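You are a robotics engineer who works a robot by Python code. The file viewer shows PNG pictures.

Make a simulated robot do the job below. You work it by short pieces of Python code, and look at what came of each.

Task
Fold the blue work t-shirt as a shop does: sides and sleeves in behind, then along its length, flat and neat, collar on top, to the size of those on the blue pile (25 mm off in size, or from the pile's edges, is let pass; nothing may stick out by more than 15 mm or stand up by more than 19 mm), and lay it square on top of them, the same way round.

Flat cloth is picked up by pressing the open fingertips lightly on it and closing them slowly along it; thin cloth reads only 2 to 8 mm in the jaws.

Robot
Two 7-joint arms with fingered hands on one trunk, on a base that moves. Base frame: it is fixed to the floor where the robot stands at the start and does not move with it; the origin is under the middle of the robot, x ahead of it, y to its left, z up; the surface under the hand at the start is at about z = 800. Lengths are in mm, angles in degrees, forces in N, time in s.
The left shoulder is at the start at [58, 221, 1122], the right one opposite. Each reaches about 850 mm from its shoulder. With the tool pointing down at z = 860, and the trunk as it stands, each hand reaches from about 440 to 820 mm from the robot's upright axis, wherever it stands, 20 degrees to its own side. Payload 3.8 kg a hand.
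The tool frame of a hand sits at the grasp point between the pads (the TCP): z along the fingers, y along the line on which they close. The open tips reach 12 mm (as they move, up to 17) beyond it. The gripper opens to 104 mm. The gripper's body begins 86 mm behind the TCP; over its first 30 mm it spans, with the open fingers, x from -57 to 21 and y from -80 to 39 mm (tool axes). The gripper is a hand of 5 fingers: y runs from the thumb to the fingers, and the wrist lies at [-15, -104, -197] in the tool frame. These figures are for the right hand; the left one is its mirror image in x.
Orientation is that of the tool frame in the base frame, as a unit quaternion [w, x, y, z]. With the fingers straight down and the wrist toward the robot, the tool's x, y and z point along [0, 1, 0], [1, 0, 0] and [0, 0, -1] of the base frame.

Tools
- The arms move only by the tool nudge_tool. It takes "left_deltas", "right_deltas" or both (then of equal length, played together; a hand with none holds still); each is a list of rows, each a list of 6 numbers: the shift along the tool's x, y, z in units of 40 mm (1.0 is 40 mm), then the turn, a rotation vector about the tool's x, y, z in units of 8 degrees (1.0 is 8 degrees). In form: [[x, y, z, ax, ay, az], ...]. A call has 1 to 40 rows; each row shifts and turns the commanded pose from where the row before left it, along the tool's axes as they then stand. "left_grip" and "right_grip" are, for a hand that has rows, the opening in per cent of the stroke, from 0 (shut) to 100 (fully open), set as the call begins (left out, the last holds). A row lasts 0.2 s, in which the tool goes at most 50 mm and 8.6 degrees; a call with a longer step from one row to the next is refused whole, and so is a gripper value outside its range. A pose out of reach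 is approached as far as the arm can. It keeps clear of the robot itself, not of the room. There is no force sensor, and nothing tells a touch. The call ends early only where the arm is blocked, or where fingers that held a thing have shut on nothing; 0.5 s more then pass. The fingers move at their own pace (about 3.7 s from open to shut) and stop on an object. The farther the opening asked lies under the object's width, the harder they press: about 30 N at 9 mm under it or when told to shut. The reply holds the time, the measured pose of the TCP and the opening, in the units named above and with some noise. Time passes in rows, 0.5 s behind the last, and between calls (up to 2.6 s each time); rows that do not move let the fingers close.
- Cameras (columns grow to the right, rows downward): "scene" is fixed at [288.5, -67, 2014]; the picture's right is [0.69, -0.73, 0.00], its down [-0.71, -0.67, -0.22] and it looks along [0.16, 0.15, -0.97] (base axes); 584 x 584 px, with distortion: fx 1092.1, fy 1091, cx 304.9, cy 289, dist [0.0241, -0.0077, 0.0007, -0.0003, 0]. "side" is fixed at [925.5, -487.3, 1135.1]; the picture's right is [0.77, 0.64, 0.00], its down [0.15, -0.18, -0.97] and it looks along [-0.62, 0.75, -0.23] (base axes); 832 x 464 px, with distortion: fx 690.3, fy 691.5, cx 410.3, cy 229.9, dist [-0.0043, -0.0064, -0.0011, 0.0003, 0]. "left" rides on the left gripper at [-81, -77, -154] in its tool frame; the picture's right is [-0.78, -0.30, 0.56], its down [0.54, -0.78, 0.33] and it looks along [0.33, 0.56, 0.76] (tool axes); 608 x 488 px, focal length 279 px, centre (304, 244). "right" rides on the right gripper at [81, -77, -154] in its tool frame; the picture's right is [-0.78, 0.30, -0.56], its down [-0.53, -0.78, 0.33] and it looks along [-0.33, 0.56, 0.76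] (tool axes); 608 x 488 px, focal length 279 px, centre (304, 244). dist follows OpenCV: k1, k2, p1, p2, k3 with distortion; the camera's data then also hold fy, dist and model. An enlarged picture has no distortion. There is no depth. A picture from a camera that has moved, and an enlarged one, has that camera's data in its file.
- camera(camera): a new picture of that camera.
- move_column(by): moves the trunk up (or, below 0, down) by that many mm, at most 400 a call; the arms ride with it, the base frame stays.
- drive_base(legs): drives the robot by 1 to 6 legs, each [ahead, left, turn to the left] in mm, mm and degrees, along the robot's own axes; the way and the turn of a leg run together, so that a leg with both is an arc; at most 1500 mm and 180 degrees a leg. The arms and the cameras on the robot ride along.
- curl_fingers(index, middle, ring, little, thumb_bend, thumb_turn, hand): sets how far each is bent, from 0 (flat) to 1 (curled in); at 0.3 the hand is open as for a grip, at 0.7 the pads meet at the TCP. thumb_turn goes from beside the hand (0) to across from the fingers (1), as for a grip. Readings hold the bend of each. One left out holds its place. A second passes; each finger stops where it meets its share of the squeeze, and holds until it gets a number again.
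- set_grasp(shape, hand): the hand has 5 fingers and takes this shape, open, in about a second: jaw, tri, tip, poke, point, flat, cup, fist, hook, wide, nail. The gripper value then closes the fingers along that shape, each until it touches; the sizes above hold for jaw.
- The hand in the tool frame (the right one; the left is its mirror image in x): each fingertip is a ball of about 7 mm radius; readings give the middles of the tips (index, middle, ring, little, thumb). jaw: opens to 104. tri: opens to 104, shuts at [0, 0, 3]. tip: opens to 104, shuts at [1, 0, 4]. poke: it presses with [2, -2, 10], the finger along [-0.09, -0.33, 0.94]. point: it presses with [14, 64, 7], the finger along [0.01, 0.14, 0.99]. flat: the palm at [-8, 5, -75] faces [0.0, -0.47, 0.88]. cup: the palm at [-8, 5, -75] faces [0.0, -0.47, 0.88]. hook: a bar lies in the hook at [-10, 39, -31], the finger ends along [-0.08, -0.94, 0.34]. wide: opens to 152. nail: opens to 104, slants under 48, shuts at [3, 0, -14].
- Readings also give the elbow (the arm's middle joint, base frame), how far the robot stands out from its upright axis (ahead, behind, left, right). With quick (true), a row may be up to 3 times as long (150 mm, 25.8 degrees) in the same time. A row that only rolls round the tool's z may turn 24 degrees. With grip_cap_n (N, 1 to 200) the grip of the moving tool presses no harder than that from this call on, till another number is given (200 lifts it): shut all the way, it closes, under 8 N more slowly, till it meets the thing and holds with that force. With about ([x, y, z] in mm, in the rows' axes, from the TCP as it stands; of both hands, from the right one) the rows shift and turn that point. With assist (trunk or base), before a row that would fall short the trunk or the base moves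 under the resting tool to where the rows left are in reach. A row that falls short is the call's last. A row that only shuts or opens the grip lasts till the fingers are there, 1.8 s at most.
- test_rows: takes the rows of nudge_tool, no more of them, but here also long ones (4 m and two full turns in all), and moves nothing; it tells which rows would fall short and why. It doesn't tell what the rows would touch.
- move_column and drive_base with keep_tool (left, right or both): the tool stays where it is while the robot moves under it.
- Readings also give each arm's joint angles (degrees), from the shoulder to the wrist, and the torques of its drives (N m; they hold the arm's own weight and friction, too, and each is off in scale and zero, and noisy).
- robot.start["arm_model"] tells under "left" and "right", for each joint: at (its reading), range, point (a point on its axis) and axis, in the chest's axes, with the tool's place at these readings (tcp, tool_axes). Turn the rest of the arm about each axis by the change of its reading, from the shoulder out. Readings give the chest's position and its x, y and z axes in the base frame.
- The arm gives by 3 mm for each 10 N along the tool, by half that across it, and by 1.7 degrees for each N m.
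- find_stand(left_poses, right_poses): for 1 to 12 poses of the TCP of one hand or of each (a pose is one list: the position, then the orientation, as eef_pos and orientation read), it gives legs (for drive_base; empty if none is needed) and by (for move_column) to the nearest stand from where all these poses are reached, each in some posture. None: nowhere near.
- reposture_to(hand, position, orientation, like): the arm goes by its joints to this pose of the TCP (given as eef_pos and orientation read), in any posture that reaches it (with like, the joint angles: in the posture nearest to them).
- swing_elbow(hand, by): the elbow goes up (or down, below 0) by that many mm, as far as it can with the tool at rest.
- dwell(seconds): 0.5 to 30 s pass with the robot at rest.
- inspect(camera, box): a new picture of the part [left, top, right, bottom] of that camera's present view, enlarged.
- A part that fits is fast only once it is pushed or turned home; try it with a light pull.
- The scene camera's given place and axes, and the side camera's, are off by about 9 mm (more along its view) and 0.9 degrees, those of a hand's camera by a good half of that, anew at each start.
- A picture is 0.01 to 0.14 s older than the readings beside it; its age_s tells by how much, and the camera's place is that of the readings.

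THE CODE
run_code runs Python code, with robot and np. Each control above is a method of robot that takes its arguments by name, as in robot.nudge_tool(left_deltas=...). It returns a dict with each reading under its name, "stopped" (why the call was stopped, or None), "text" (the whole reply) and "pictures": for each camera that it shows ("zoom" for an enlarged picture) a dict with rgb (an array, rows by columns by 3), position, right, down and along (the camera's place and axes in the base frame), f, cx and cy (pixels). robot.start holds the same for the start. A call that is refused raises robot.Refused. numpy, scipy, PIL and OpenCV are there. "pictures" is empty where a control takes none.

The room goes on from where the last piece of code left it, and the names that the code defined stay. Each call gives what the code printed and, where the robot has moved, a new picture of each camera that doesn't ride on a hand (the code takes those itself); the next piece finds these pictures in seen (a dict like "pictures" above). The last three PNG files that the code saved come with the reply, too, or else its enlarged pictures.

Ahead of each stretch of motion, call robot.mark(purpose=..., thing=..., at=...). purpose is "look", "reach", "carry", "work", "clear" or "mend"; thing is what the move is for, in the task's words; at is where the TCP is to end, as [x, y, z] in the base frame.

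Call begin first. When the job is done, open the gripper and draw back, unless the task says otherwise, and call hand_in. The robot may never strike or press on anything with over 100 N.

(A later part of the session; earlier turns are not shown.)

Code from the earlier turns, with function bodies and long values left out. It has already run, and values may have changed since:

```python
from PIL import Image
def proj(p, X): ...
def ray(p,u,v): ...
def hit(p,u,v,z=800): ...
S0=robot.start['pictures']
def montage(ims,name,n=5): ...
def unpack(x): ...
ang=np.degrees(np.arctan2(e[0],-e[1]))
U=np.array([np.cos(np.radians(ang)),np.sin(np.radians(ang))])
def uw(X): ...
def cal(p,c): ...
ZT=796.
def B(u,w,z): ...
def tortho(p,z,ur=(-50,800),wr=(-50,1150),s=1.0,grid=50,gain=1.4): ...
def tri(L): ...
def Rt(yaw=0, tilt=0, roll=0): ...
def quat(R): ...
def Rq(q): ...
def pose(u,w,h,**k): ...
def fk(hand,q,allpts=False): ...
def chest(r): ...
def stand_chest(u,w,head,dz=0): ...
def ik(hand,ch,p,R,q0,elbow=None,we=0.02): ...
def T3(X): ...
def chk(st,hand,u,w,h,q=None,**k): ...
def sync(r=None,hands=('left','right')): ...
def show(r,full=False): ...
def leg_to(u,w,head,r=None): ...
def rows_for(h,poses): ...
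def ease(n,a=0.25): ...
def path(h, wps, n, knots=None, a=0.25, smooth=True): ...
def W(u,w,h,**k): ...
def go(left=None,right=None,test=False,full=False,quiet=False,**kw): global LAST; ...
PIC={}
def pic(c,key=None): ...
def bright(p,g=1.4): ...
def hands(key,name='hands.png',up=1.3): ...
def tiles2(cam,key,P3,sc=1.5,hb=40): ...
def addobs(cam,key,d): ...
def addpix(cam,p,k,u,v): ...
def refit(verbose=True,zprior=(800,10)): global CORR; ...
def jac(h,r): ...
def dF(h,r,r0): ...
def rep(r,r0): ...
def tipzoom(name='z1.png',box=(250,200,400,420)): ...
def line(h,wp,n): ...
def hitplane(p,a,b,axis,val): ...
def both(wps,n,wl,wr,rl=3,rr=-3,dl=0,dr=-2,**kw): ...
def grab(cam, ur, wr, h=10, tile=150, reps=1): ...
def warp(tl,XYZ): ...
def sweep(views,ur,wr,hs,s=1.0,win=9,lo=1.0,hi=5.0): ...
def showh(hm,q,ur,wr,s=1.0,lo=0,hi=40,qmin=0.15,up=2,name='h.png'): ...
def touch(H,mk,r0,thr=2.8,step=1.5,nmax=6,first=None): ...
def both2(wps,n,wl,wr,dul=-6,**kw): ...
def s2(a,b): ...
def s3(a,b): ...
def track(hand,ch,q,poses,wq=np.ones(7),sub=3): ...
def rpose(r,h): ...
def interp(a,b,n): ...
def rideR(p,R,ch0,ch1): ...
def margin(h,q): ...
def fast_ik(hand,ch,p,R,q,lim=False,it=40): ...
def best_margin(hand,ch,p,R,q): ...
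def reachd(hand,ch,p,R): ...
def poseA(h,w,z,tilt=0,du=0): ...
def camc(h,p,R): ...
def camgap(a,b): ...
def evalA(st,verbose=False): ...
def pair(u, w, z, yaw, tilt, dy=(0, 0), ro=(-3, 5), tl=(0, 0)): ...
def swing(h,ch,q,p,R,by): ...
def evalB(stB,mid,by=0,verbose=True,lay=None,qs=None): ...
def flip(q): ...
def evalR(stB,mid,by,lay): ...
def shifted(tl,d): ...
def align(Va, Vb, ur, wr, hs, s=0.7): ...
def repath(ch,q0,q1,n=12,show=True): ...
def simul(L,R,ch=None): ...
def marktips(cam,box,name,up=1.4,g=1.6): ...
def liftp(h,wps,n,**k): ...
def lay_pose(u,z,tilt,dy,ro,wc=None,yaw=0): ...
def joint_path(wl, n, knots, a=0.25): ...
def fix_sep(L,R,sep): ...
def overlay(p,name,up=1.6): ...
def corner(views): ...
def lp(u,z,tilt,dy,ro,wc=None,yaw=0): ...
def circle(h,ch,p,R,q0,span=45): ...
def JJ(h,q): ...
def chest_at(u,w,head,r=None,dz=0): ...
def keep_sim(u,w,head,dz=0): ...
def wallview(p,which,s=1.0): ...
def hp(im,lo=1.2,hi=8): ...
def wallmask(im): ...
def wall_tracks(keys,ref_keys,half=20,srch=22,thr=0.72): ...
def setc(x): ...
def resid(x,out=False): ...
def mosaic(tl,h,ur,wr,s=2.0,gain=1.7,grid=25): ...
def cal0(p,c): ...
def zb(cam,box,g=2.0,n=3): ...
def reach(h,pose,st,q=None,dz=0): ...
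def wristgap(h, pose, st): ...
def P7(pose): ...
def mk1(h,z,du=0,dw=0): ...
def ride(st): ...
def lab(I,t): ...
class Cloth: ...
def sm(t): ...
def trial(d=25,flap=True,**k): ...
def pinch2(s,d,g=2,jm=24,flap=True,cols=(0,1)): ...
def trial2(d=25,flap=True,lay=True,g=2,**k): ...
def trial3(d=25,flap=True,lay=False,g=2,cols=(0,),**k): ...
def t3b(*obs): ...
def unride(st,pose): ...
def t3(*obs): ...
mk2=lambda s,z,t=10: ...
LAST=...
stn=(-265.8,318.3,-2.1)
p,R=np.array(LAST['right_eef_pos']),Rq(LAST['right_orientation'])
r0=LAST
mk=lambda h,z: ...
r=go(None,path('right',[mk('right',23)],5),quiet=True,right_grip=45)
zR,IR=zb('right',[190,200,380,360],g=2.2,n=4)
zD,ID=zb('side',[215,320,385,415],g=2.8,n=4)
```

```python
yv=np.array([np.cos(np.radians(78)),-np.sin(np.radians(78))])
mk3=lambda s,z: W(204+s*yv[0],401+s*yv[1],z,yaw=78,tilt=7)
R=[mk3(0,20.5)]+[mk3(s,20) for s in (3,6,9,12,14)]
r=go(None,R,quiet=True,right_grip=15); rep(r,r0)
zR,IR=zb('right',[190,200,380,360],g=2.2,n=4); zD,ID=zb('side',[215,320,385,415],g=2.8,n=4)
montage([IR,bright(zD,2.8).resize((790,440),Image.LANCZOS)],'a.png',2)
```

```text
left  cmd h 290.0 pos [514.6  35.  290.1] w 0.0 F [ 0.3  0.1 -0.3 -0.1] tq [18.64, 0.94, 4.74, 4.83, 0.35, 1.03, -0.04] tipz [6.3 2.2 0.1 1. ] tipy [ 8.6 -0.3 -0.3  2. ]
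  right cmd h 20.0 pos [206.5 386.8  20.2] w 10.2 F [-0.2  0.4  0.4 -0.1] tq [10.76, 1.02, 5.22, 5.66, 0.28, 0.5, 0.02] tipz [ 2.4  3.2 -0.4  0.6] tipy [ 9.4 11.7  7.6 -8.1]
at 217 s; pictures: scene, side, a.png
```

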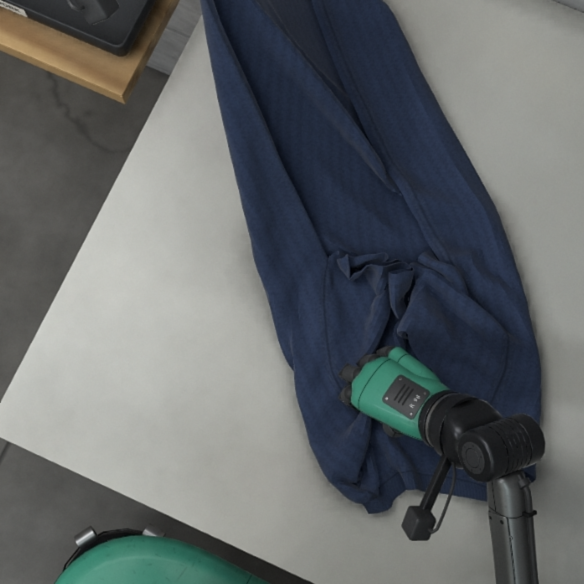

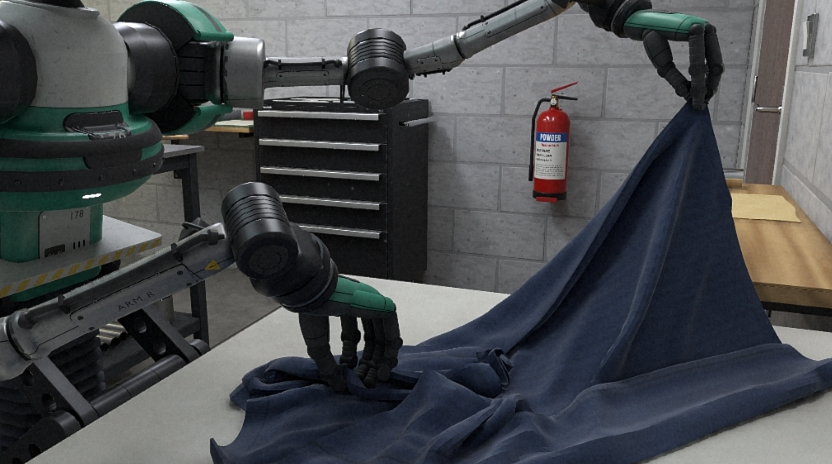

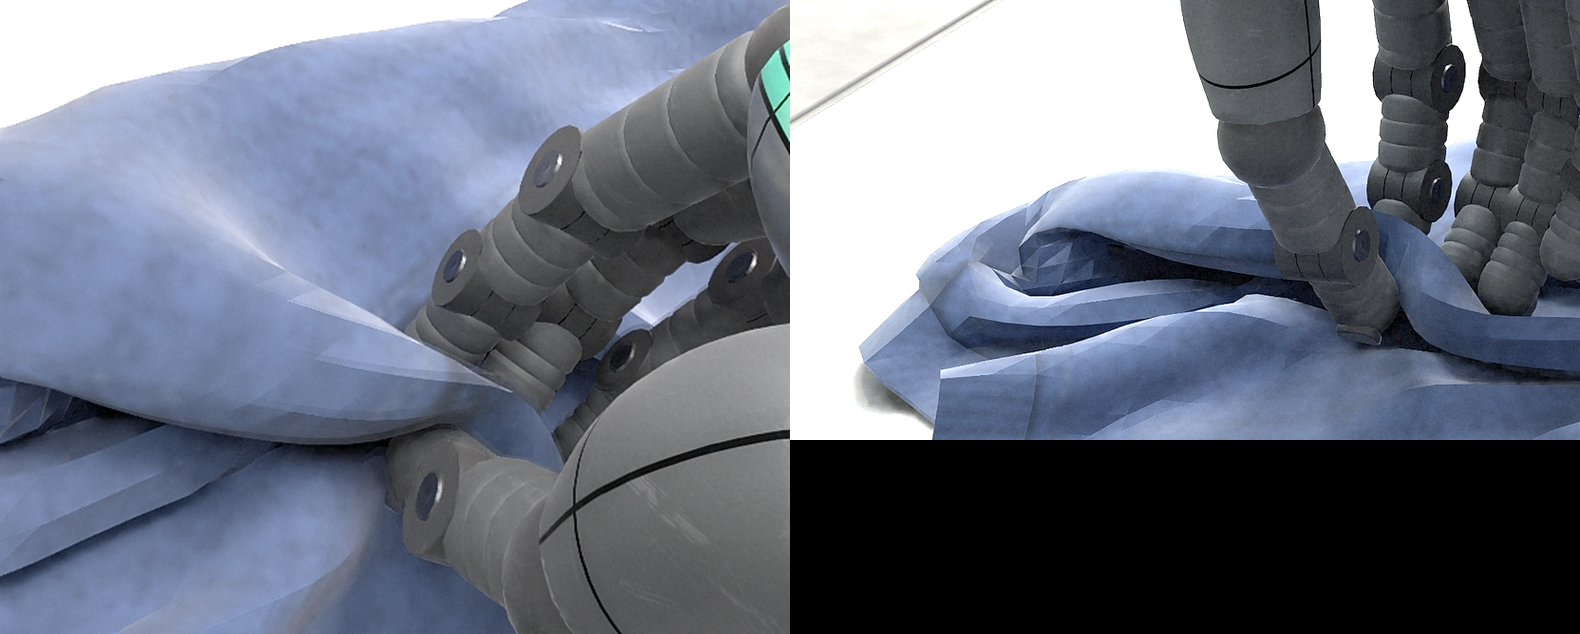

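```python
r=go(None,[mk3(14,22.5),mk3(14,24)],quiet=True)
r=go(None,[mk3(15,24)]*4,quiet=True,right_grip=0); rep(r,r0)
robot.mark(purpose='mend',thing='blue work t-shirt, lifted by one side to hang out',at=[float(v) for v in B(200,650,ZT+380)])
r=go(None,path('right',[W(205,410,110,yaw=70,tilt=8)],7),quiet=True); rep(r,r0)
zR,IR=zb('right',[130,180,380,380],g=2.2,n=4); zD,ID=zb('side',[190,270,450,415],g=2.8,n=4)
montage([IR,bright(zD,2.8).resize((790,440),Image.LANCZOS)],'a.png',2)
```

```text
left  cmd h 290.0 pos [514.6  35.  290.1] w 0.0 F [ 0.5  0.3 -0.4 -0.1] tq [18.8, 1.01, 4.75, 4.85, 0.33, 1.02, -0.06] tipz [6.3 2.2 0.1 1. ] tipy [ 8.6 -0.3 -0.3  2. ]
  right cmd h 24.0 pos [206.6 385.2  24.5] w 3.4 F [-0.4  0.2  0.1 -0.1] tq [11.09, 1.15, 5.4, 5.58, 0.26, 0.53, 0.02] tipz [ 3.9  3.4  0.3 -0.2] tipy [ 7.4  9.9  4.6 -2.6]
  left  cmd h 290.0 pos [514.7  34.9 290. ] w 0.0 F [ 0.6  0.4 -0.4 -0. ] tq [18.76, 1.08, 4.79, 4.88, 0.31, 1.01, -0.06] tipz [6.3 2.2 0.1 1. ] tipy [ 8.6 -0.3 -0.3  2. ]
  right cmd h 110.0 pos [204.6 408.8 109.8] w 2.0 F [-1.   0.6  1.   0.3] tq [11.99, 0.96, 5.48, 4.52, 0.24, 0.55, 0.02] tipz [4.7 2.6 0.4 0.5] tipy [ 8.4  9.   3.  -2.1]
at 221 s; pictures: scene, side, a.png
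```

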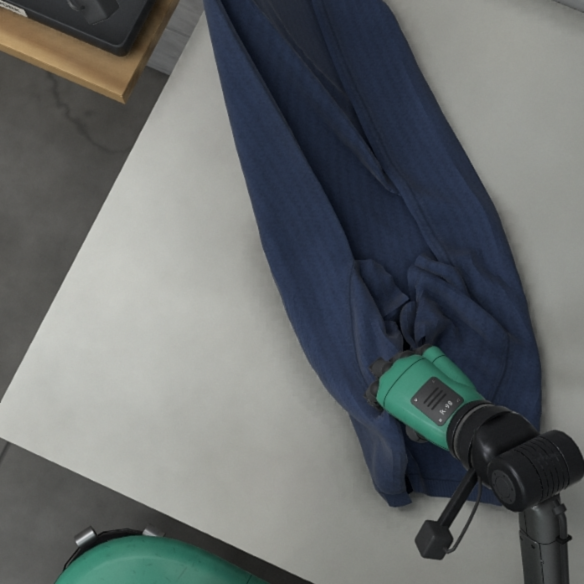

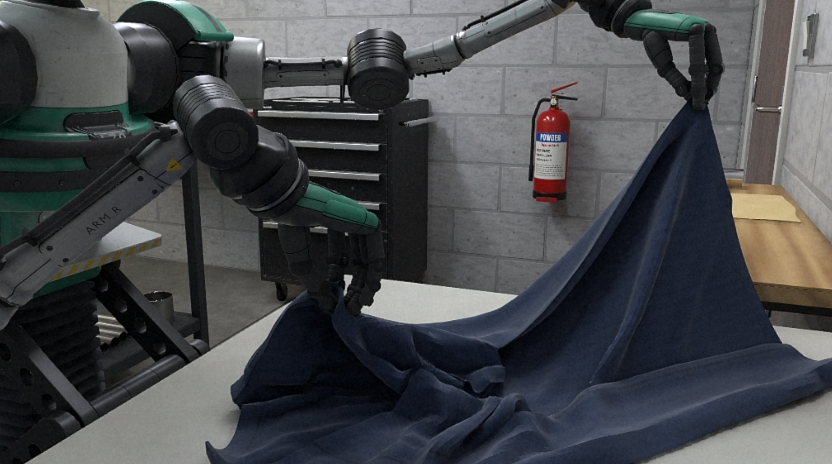

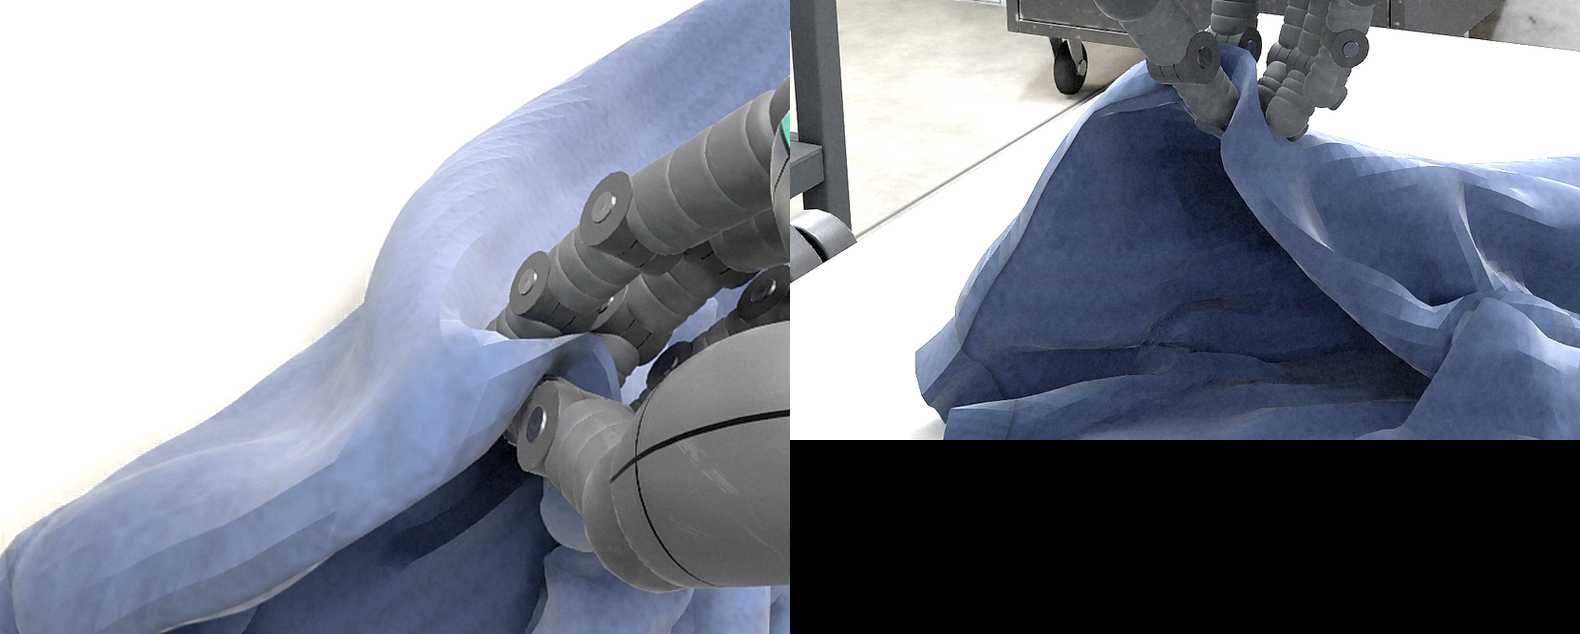

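```python
kn=[0,0.5,1]
L=path('left',[W(400,48,440,yaw=-22,tilt=25),W(240,70,640,yaw=-15,tilt=38)],24,knots=kn)
R=path('right',[W(225,560,400,yaw=50,tilt=20),W(240,640,640,yaw=35,tilt=38)],24,knots=kn)
o=simul(L,R); print([round(np.linalg.norm(a[0]-b[0])) for a,b in zip(L,R)]); print([x[2].round() for x in o['right'][::4]],[x[2].round() for x in o['left'][::4]])
r_=robot.test_rows(left_deltas=rows_for('left',L),right_deltas=rows_for('right',R)); print(r_['text'][:300])
```

```text
left max err 0.2 min margin 23 end q [120.  48. -35.  89.  68. -92.  20.] elbow [  -8. -100.  423.] max elbow w -31
right max err 0.3 min margin 10 end q [ 114.   35.  -10.   66.   71. -100.  -12.] elbow [  1. 713. 417.] max elbow w 725
[519, 519, 519, 519, 521, 523, 526, 529, 533, 536, 540, 543, 545, 549, 552, 555, 558, 561, 563, 566, 568, 569, 570, 570]
[array([-67., 675., 115.]), array([-52., 695., 142.]), array([-21., 714., 197.]), array([  2., 724., 266.]), array([ 10., 724., 335.]), array([  5., 717., 398.])] [array([ 62., -31., 325.]), array([ 46., -59., 321.]), array([ 27., -86., 329.]), array([  12., -103.,  346.]), array([  -1., -112.,  370.]), array([  -6., -105.,  408.])]
every row is in reach
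left fingertips at the last pose, as now bent (base frame): [[395.0, 282.0, 1437.0], [383.0, 302.0, 1434.0], [381.0, 318.0, 1436.0], [375.0, 332.0, 1446.0], [385.0, 292.0, 1436.0]]
right fingertips at the last pose, as now bent (base frame): [[567.0, -237.0, 1438.0], [583.0, -2
at 221 s; pictures: scene, side
```

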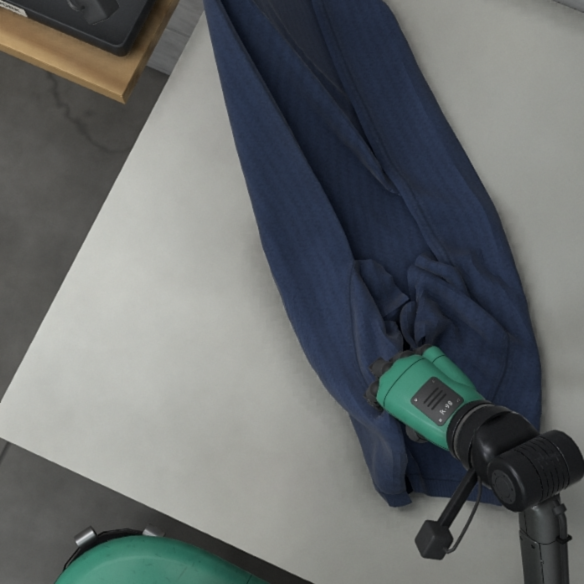

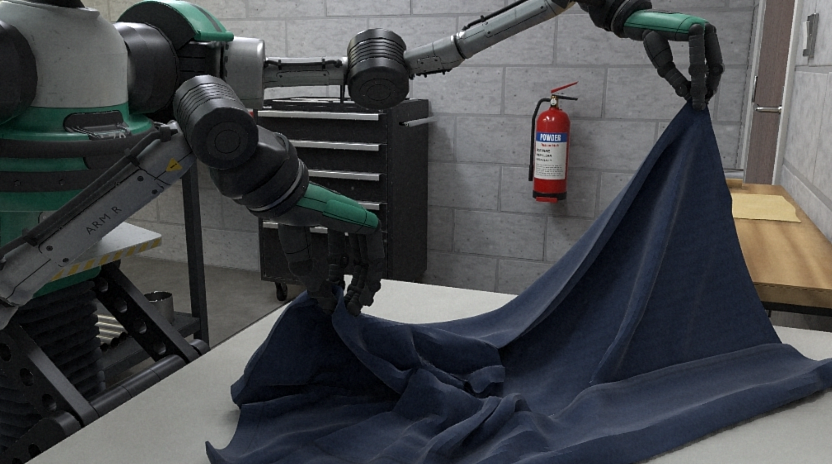

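```python
r=go(L,R,full=True)
hands('d4')
```

```text
t 226.7 stopped None base [-265.7  318.4] -2.1 chest z 1129.3
left [239.4  68.9 639.6] w=0.0 elbow [  -9. -101.  424.] err [-0.6 -1.1 -0.4] rot [ 0.3 -0.2 -0. ]
   q [121.0, 48.4, -36.0, 88.8, 69.0, -92.3, 19.8] tq [11.53, -2.52, 3.79, -0.63, -0.56, 1.13, -0.11] 
   tips [[-8.3, 8.6, 6.3], [11.8, -0.3, 2.2], [27.7, -0.3, 0.1], [43.1, 2.4, -11.5], [1.8, 2.0, 1.0]] bend [0.64, 0.72, 0.72, 0.71, 0.7, 1.0]
right [240.4 638.6 639.9] w=1.5 elbow [ -7. 721. 417.] err [ 0.4 -1.4 -0.1] rot [-0.1 -0.1  0.1]
   q [115.1, 37.8, -14.0, 66.2, 75.2, -97.8, -10.5] tq [11.79, -1.24, 2.42, 3.06, 0.0, 1.06, 0.04] 
   tips [[7.7, 8.4, 4.7], [-9.3, 10.3, 3.8], [-26.9, 1.7, 1.2], [-43.3, 3.5, -12.4], [-0.6, -1.3, -0.9]] bend [0.69, 0.68, 0.71, 0.71, 0.7, 1.0]
at 227 s; pictures: scene, side, hands.png
```

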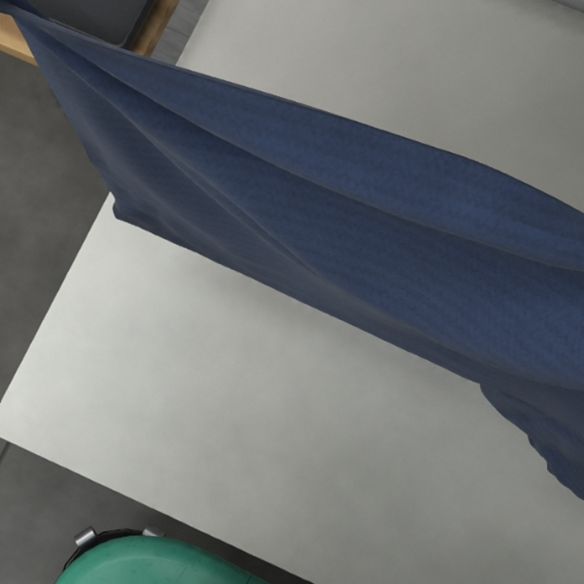

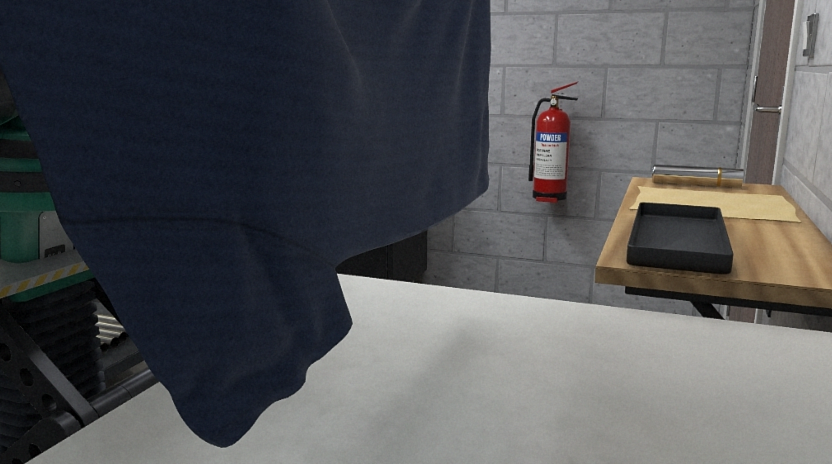

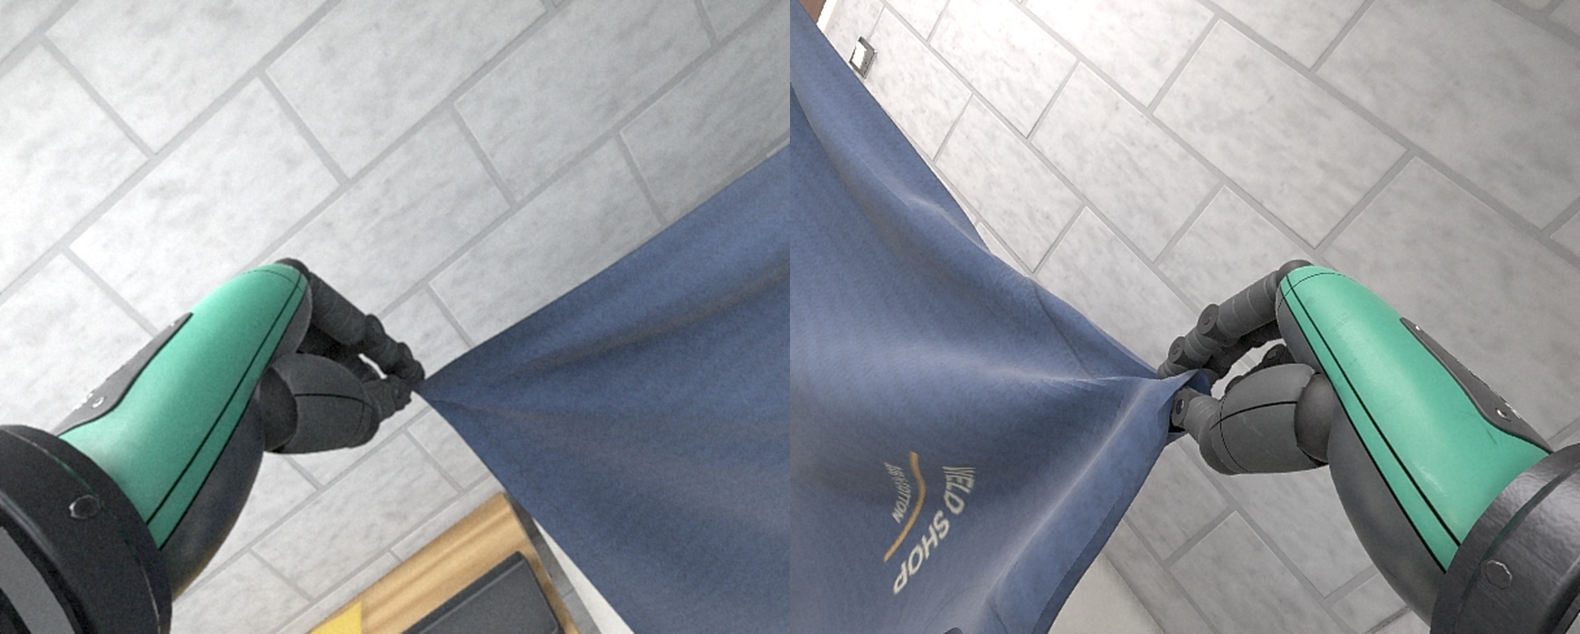

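```python
print('start',uw(np.array([0,0.])),-ang)
sdc=cal(PIC['z','side'],'side')
for px in ((200,147),(198,150)):
    for zz in (800,850,900): print(px,zz,T3(hit(sdc,*px,z=zz)))
print('cabinet wheel',T3(hit(sdc,281,300,z=0)),'bin',T3(hit(sdc,50,272,z=0)))
montage([bright(S0['left'],1.3),bright(S0['right'],1.3),bright(PIC['z','side'],1.3)],'a.png',3)
# top edge of the hanging shirt, on the plane through both hands
sc_=cal(pic('scene'),'scene')
for px in ((175,66),(300,100),(450,150)):
    d=ray(sc_,*px); s_=(240-T3(sc_['position'])[0])/(d[:2]@U); print(T3(sc_['position']+s_*d))
for px in ((115,215),(480,383)):
    d=ray(sc_,*px); s_=(240-T3(sc_['position'])[0])/(d[:2]@U); print('bottom',T3(sc_['position']+s_*d))
sd_=cal(pic('side'),'side')
for px in ((487,190),(338,265),(225,446)):
    d=ray(sd_,*px); s_=(240-T3(sd_['position'])[0])/(d[:2]@U); print('side',T3(sd_['position']+s_*d))
print(T3(tri([(sc_,115,215),(sd_,487,190)])[0]),T3(tri([(sc_,480,383),(sd_,338,265)])[0]))
```

```text
start [-217.14610625  218.6799326 ] -18.907896728666195
(200, 147) 800 [-1297.6 -1331.2     4. ]
(200, 147) 850 [-1029.1  -987.2    54. ]
(200, 147) 900 [-760.6 -643.2  104. ]
(198, 150) 800 [-1242.6 -1247.2     4. ]
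(198, 150) 850 [-982.3 -915.7   54. ]
(198, 150) 900 [-722.  -584.2  104. ]
cabinet wheel [-1242.6 -1798.6  -796. ] bin [-2682.5 -1729.4  -796. ]
[240.  202.6 660.7]
[240.  279.6 688. ]
[240.  363.3 705.9]
bottom [240.   86.4 222.5]
bottom [240.  470.  198.6]
side [240.  -36.3 150.2]
side [240.  464.2 169.3]
side [240.  634.6  90.6]
[259.3  67.7 167.1] [244.9 472.7 172.3]
at 228 s; pictures: a.png
```

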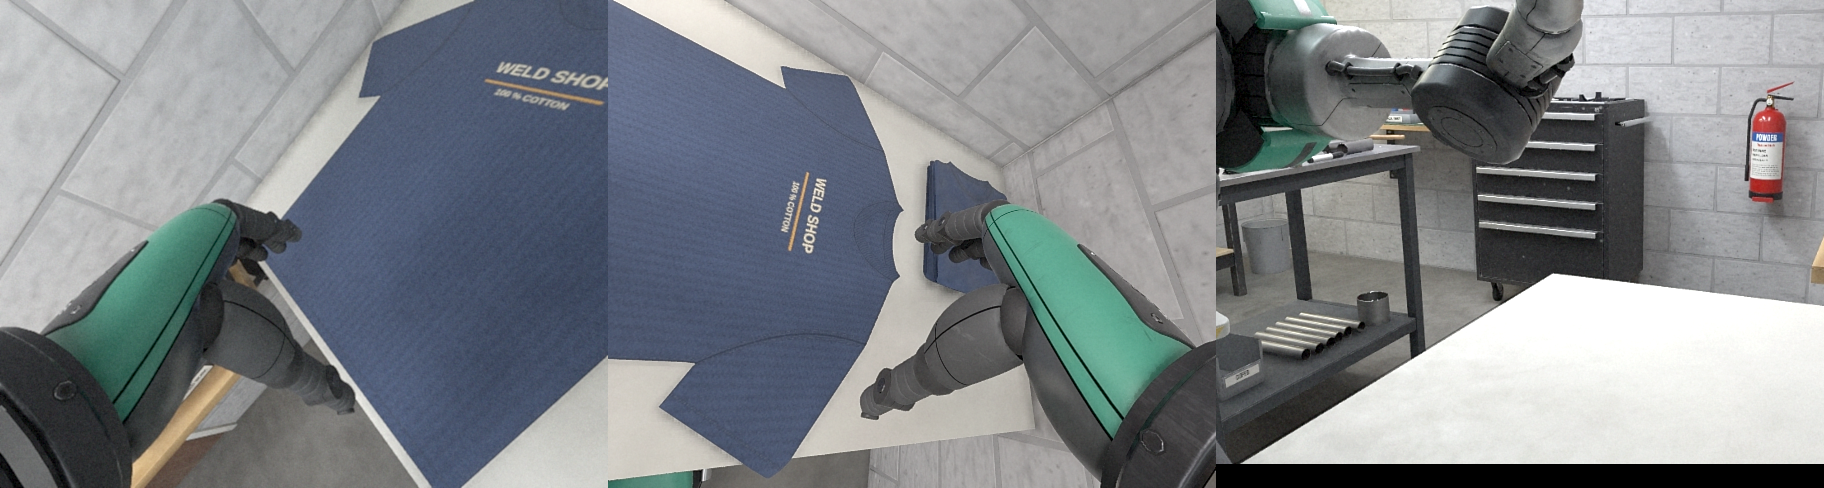

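```python
print('leg foot at most',T3(hit(sdc,203,357,z=0)))
for zz in (850,900,950,1000): print(zz,T3(hit(sdc,200,147,z=zz)),T3(hit(sdc,0,176,z=zz)))
bright(PIC['z','side'],1.6).crop((0,100,300,464)).resize((900,1092),Image.LANCZOS).save('a.png')
# floor as the hand cameras have seen it
ims=[]
for k_,c_ in (('c13','right'),('c14','right'),('c15','right'),('c16','left'),('k','left'),('k','right'),('p','left'),('p','right')):
    ims.append(lab(bright(PIC[k_,c_],1.4).resize((390,313)),k_+c_))
montage(ims,'b.png',4)
```

```text
leg foot at most [-1173.2 -1099.3  -796. ]
850 [-1029.1  -987.2    54. ] [-1109.2  -280.7    54. ]
900 [-760.6 -643.2  104. ] [-826.6  -60.5  104. ]
950 [-492.1 -299.2  154. ] [-544.1  159.7  154. ]
1000 [-223.5   44.8  204. ] [-261.5  379.9  204. ]
at 228 s; pictures: a.png, b.png
```

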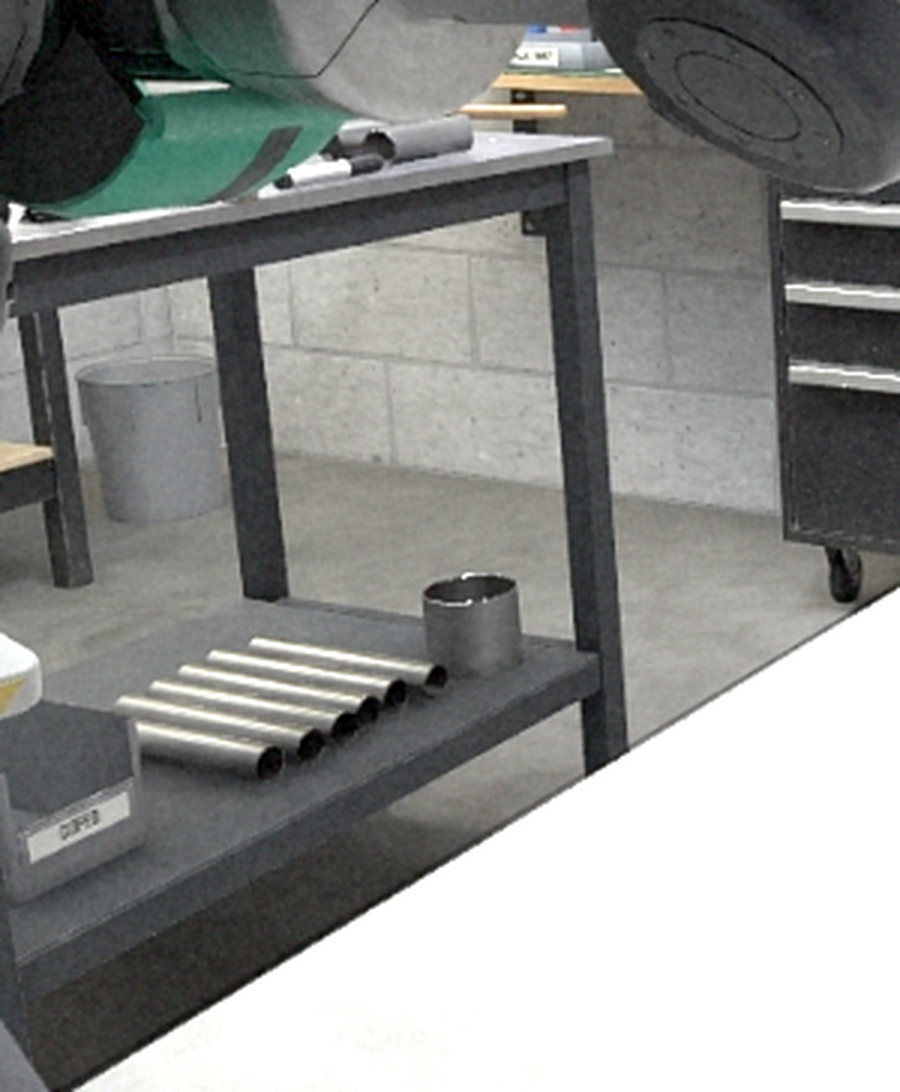

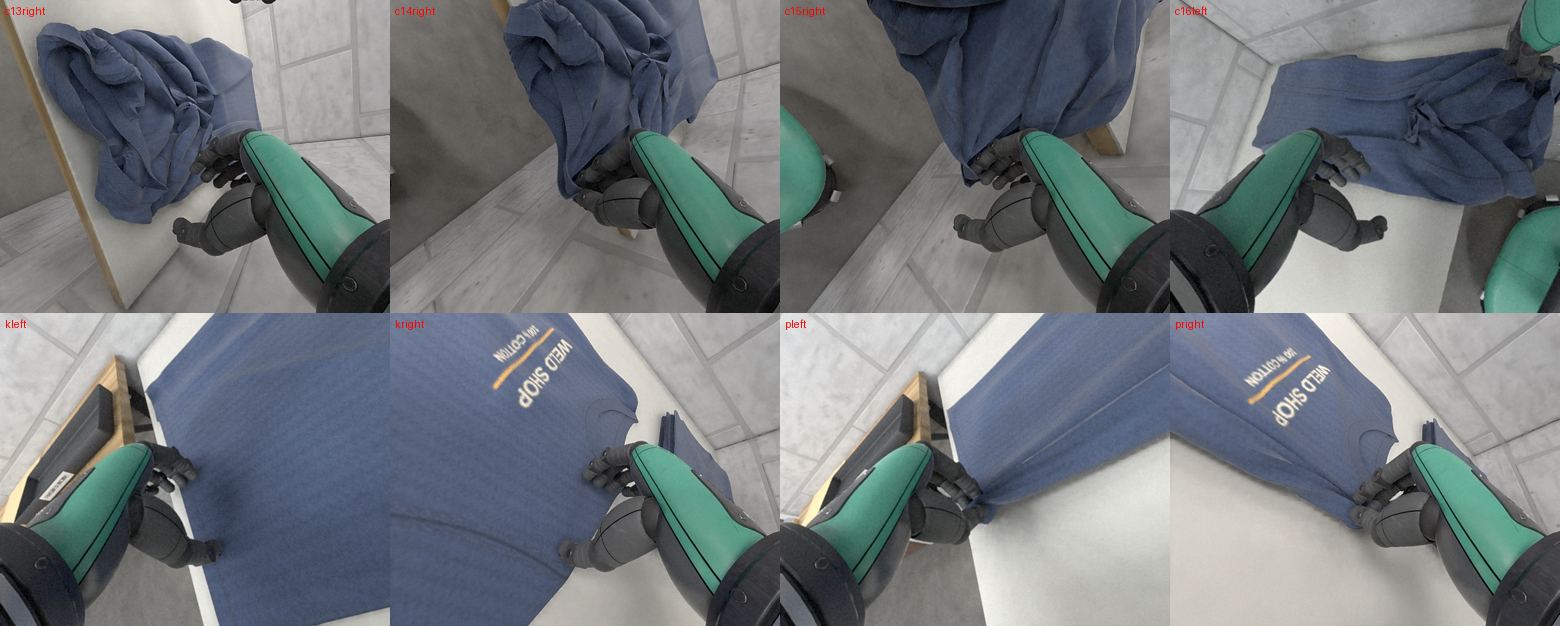

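```python
def pr(u,z,tl,wl=42,wr=624,yl=-15,yr=30): return W(u,wl,z,yaw=yl,tilt=tl),W(u,wr,z,yaw=yr,tilt=tl)
for u0,tl in ((110,25),(125,25),(110,15),(125,35)):
    wps=[pr(u0+25,590,tl+5,52,628,-20,35),pr(u0,510,tl,42,622,-22,38),pr(u0+80,410,tl,40,622,-18,32)]
    L=path('left',[w_[0] for w_ in wps],18); R=path('right',[w_[1] for w_ in wps],18); print(u0,tl); o=simul(L,R)
S3=(-187,335,0)
for h,p_ in zip(('left','right'),pr(600,30,35,42,624,-5,15)):
    o_=reach(h,p_,S3,q=o[h][-1][0]); print(h,o_[0].round(),round(o_[1],1),o_[2].round(),round(wristgap(h,p_,S3)))
```

```text
110 25
left max err 0.2 min margin 11 end q [ 79.  94. -26. 125.  95. -66.  23.] elbow [-187. -194.  354.] max elbow w -103
right max err 0.3 min margin 10 end q [ 60.  60.   5. 113.  89. -89.   2.] elbow [-98. 799. 257.] max elbow w 807
125 25
left max err 0.3 min margin 13 end q [ 79.  89. -26. 123.  92. -68.  23.] elbow [-165. -192.  346.] max elbow w -103
right max err 0.3 min margin 10 end q [ 63.  58.   2. 111.  87. -89.   1.] elbow [-87. 793. 258.] max elbow w 801
110 15
left max err 0.2 min margin 10 end q [115.  83. -59. 118.  95. -81.  23.] elbow [-136. -186.  358.] max elbow w -102
right max err 0.3 min margin 10 end q [ 98.  77. -43. 107. 104. -81.   1.] elbow [-143.  823.  346.] max elbow w 825
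125 35
left max err 0.1 min margin 13 end q [ 78. 104. -33. 130.  94. -45.  24.] elbow [-234. -190.  371.] max elbow w -104
right max err 0.1 min margin 11 end q [ 55.  41.  17. 116.  77. -94.  -3.] elbow [-54. 746. 197.] max elbow w 770
left [ 64.  36. -56.  55.  24. -13.  39.] 0.1 [ 83. -37. 192.] 578
right [ 55.  15.  -1.  47.  60. -32. -53.] 0.1 [ 89. 629. 148.] 593
at 228 s; pictures: none, as the robot has not moved
```

```python
print('bench corner',T3(tri([(cal(S0['scene'],'scene'),124,101),(sdc,596,268)])[0]), 'tray',T3(tri([(cal(S0['scene'],'scene'),124,52),(sdc,628,249)])[0]))
wps=[pr(120,590,28,60,638,-22,36),pr(88,520,23,56,637,-24,40),pr(170,425,23,56,637,-18,32)]
L=path('left',[w_[0] for w_ in wps],19); R=path('right',[w_[1] for w_ in wps],19); o=simul(L,R)
assert all(max(x[1] for x in o[h])<2 for h in o)
robot.mark(purpose='mend',thing='blue work t-shirt, laid out flat, face up',at=[float(v) for v in B(595,637,ZT+30)])
r=go(L,R,full=True)
```

```text
bench corner [407.5 -16.6  49. ] tray [450.2 -33.3  77.9]
left max err 0.2 min margin 10 end q [ 90.  88. -31. 126.  94. -76.  27.] elbow [-159. -192.  347.] max elbow w -102
right max err 0.3 min margin 10 end q [ 62.  75.  -1. 111. 102. -82.   1.] elbow [-150.  824.  303.] max elbow w 828
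t 232.7 stopped None base [-265.7  318.4] -2.1 chest z 1129.9
left [169.7  55.3 424.6] w=0.0 elbow [-161. -192.  349.] err [-0.3 -0.7 -0.4] rot [-0.  -0.1  0.2]
   q [91.3, 88.0, -32.0, 125.7, 94.4, -75.4, 26.8] tq [6.61, 2.2, 6.06, -2.59, -0.59, 1.03, -0.02] 
   tips [[-8.3, 8.6, 6.3], [11.8, -0.3, 2.2], [27.7, -0.3, 0.1], [43.1, 2.4, -11.5], [1.7, 3.0, 1.1]] bend [0.64, 0.72, 0.72, 0.71, 0.7, 1.0]
right [169.2 635.6 425. ] w=1.5 elbow [-160.  827.  312.] err [-0.8 -1.4  0. ] rot [ 0.   0.1 -0.1]
   q [62.7, 77.6, -3.2, 111.4, 104.1, -79.4, 0.2] tq [8.02, 5.33, 6.33, -1.26, -0.21, 0.78, -0.01] 
   tips [[7.7, 8.4, 4.7], [-9.3, 10.3, 3.8], [-26.9, 1.7, 1.2], [-43.3, 3.5, -12.4], [-0.6, -1.3, -0.9]] bend [0.69, 0.68, 0.71, 0.71, 0.7, 1.0]
at 233 s; pictures: scene, side
```

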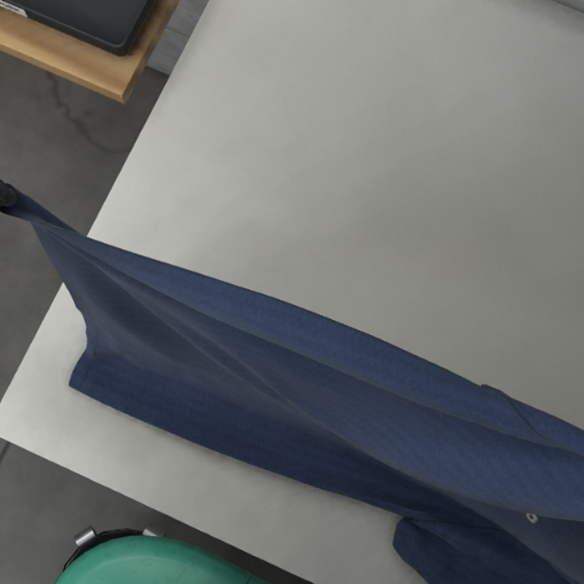

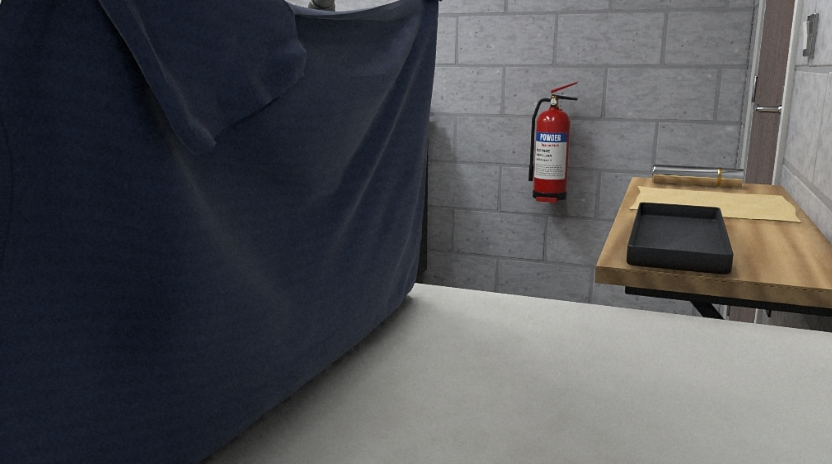

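```python
sc_=cal(pic('scene'),'scene'); print('near corner',T3(hit(sc_,70,384,z=ZT+5)),'armpit',T3(hit(sc_,405,517,z=ZT+5)))
S3=(-189,336,0)
r=robot.drive_base(legs=[leg_to(*S3)]); LAST=r; sync(); show(r)
wps=[pr(400,235,26,56,638,-8,26),pr(510,112,30,56,638,-2,20)]
L=path('left',[w_[0] for w_ in wps],18); R=path('right',[w_[1] for w_ in wps],18); o=simul(L,R)
if not r['stopped']: r=go(L,R,full=True)
hands('d5')
```

```text
near corner [87.  68.1  5. ] armpit [108.4 469.3   5. ]
t 237.1 stopped None base [-189.6  333.1] 0.1 chest z 1129.7
left [238.5  55.9 424.2] w=0.0 elbow [-104. -178.  349.] err [0. 0. 0.] rot [0. 0. 0.]
right [261.2 635.9 424.1] w=1.5 elbow [-62. 840. 312.] err [0. 0. 0.] rot [0. 0. 0.]
left max err 0.3 min margin 16 end q [ 63.  55. -57.  93.  23. -38.  53.] elbow [  27. -113.  229.] max elbow w -113
right max err 0.3 min margin 30 end q [ 45.  45. -23.  83.  65. -38. -14.] elbow [ 16. 755. 169.] max elbow w 842
t 241.3 stopped None base [-190.  333.] 0.1 chest z 1130.1
left [508.7  55.5 113.1] w=0.0 elbow [  25. -113.  226.] err [-1.3 -0.5  1.1] rot [-0.2 -0.  -0.3]
   q [61.7, 55.1, -55.7, 93.4, 22.8, -38.5, 52.3] tq [13.55, 4.71, 8.76, 2.92, -0.67, 0.65, -0.01] 
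   tips [[-8.3, 8.6, 6.3], [11.8, -0.3, 2.2], [27.7, -0.3, 0.1], [43.1, 2.4, -11.5], [1.7, 3.0, 1.1]] bend [0.64, 0.72, 0.72, 0.72, 0.7, 1.0]
right [509.  637.  113.2] w=1.5 elbow [ 15. 753. 169.] err [-1.  -1.   1.2] rot [-0.1 -0.   0.1]
   q [45.2, 44.9, -22.3, 83.0, 64.5, -38.3, -14.3] tq [13.15, 5.96, 7.63, 5.17, -0.1, 0.94, 0.04] 
   tips [[7.7, 8.4, 4.7], [-9.3, 10.3, 3.8], [-26.9, 1.7, 1.2], [-43.3, 3.5, -12.4], [-0.6, -1.3, -0.9]] bend [0.68, 0.68, 0.71, 0.71, 0.7, 1.0]
at 242 s; pictures: scene, side, hands.png
```

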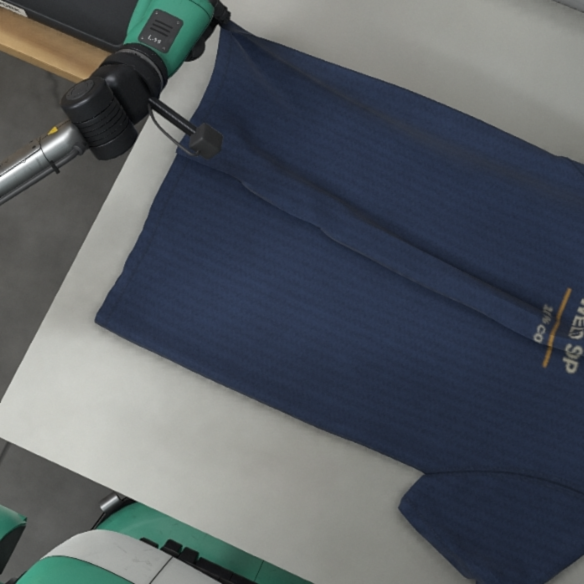

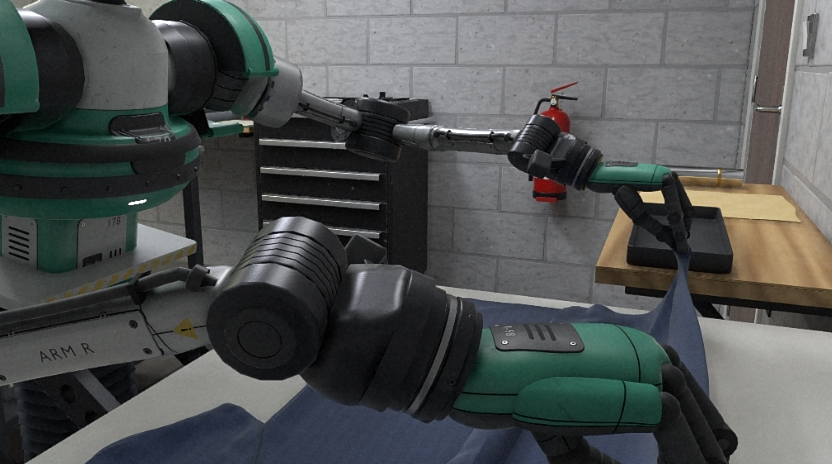

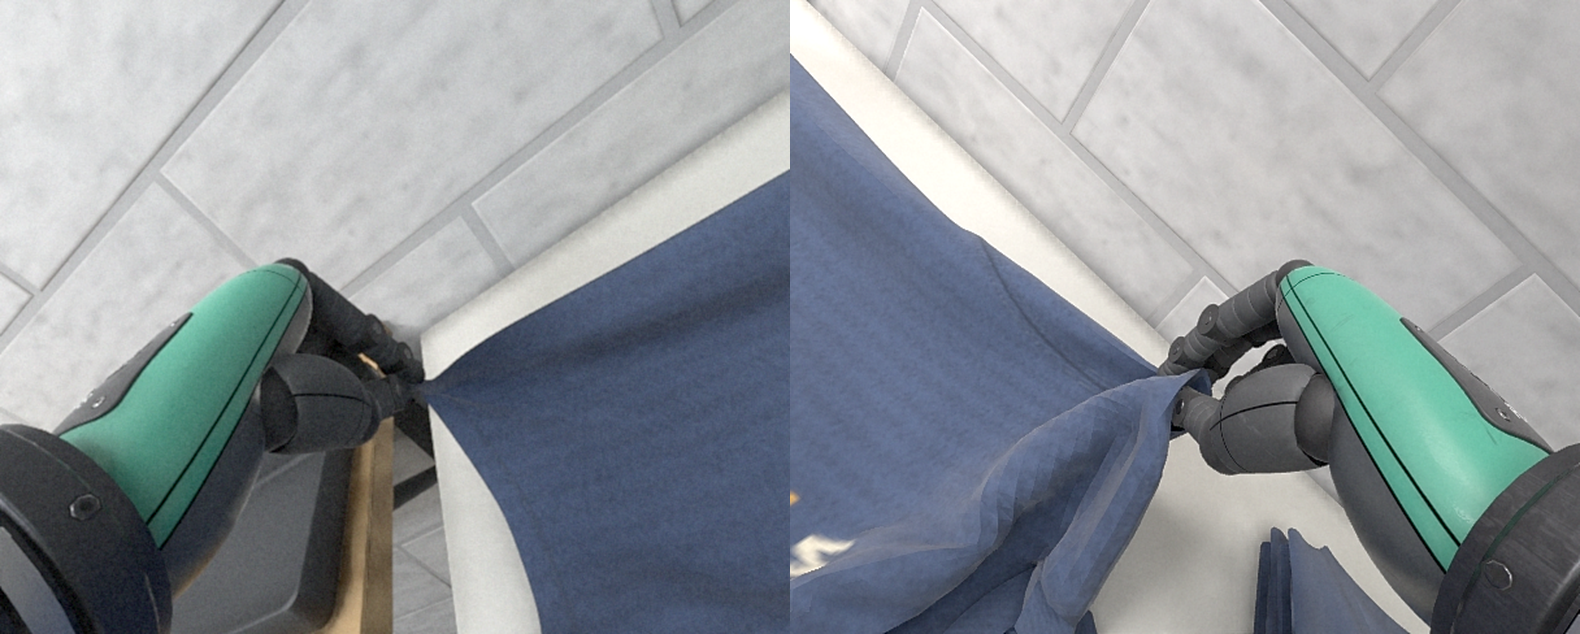

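```python
ims=[tortho(cal(pic(c),c),ZT+8,ur=(-50,750),wr=(0,790),s=1.0,grid=50,gain=2.0) for c in ('scene','right')]
montage(ims,'a.png',2)
zR,IR=zb('right',[0,260,330,488],g=2.2,n=3); zS,IS=zb('scene',[400,220,584,404],g=3,n=4)
montage([IR,bright(zS,3).resize((700,700),Image.LANCZOS)],'b.png',2)
```

```text
at 242 s; pictures: a.png, b.png
```

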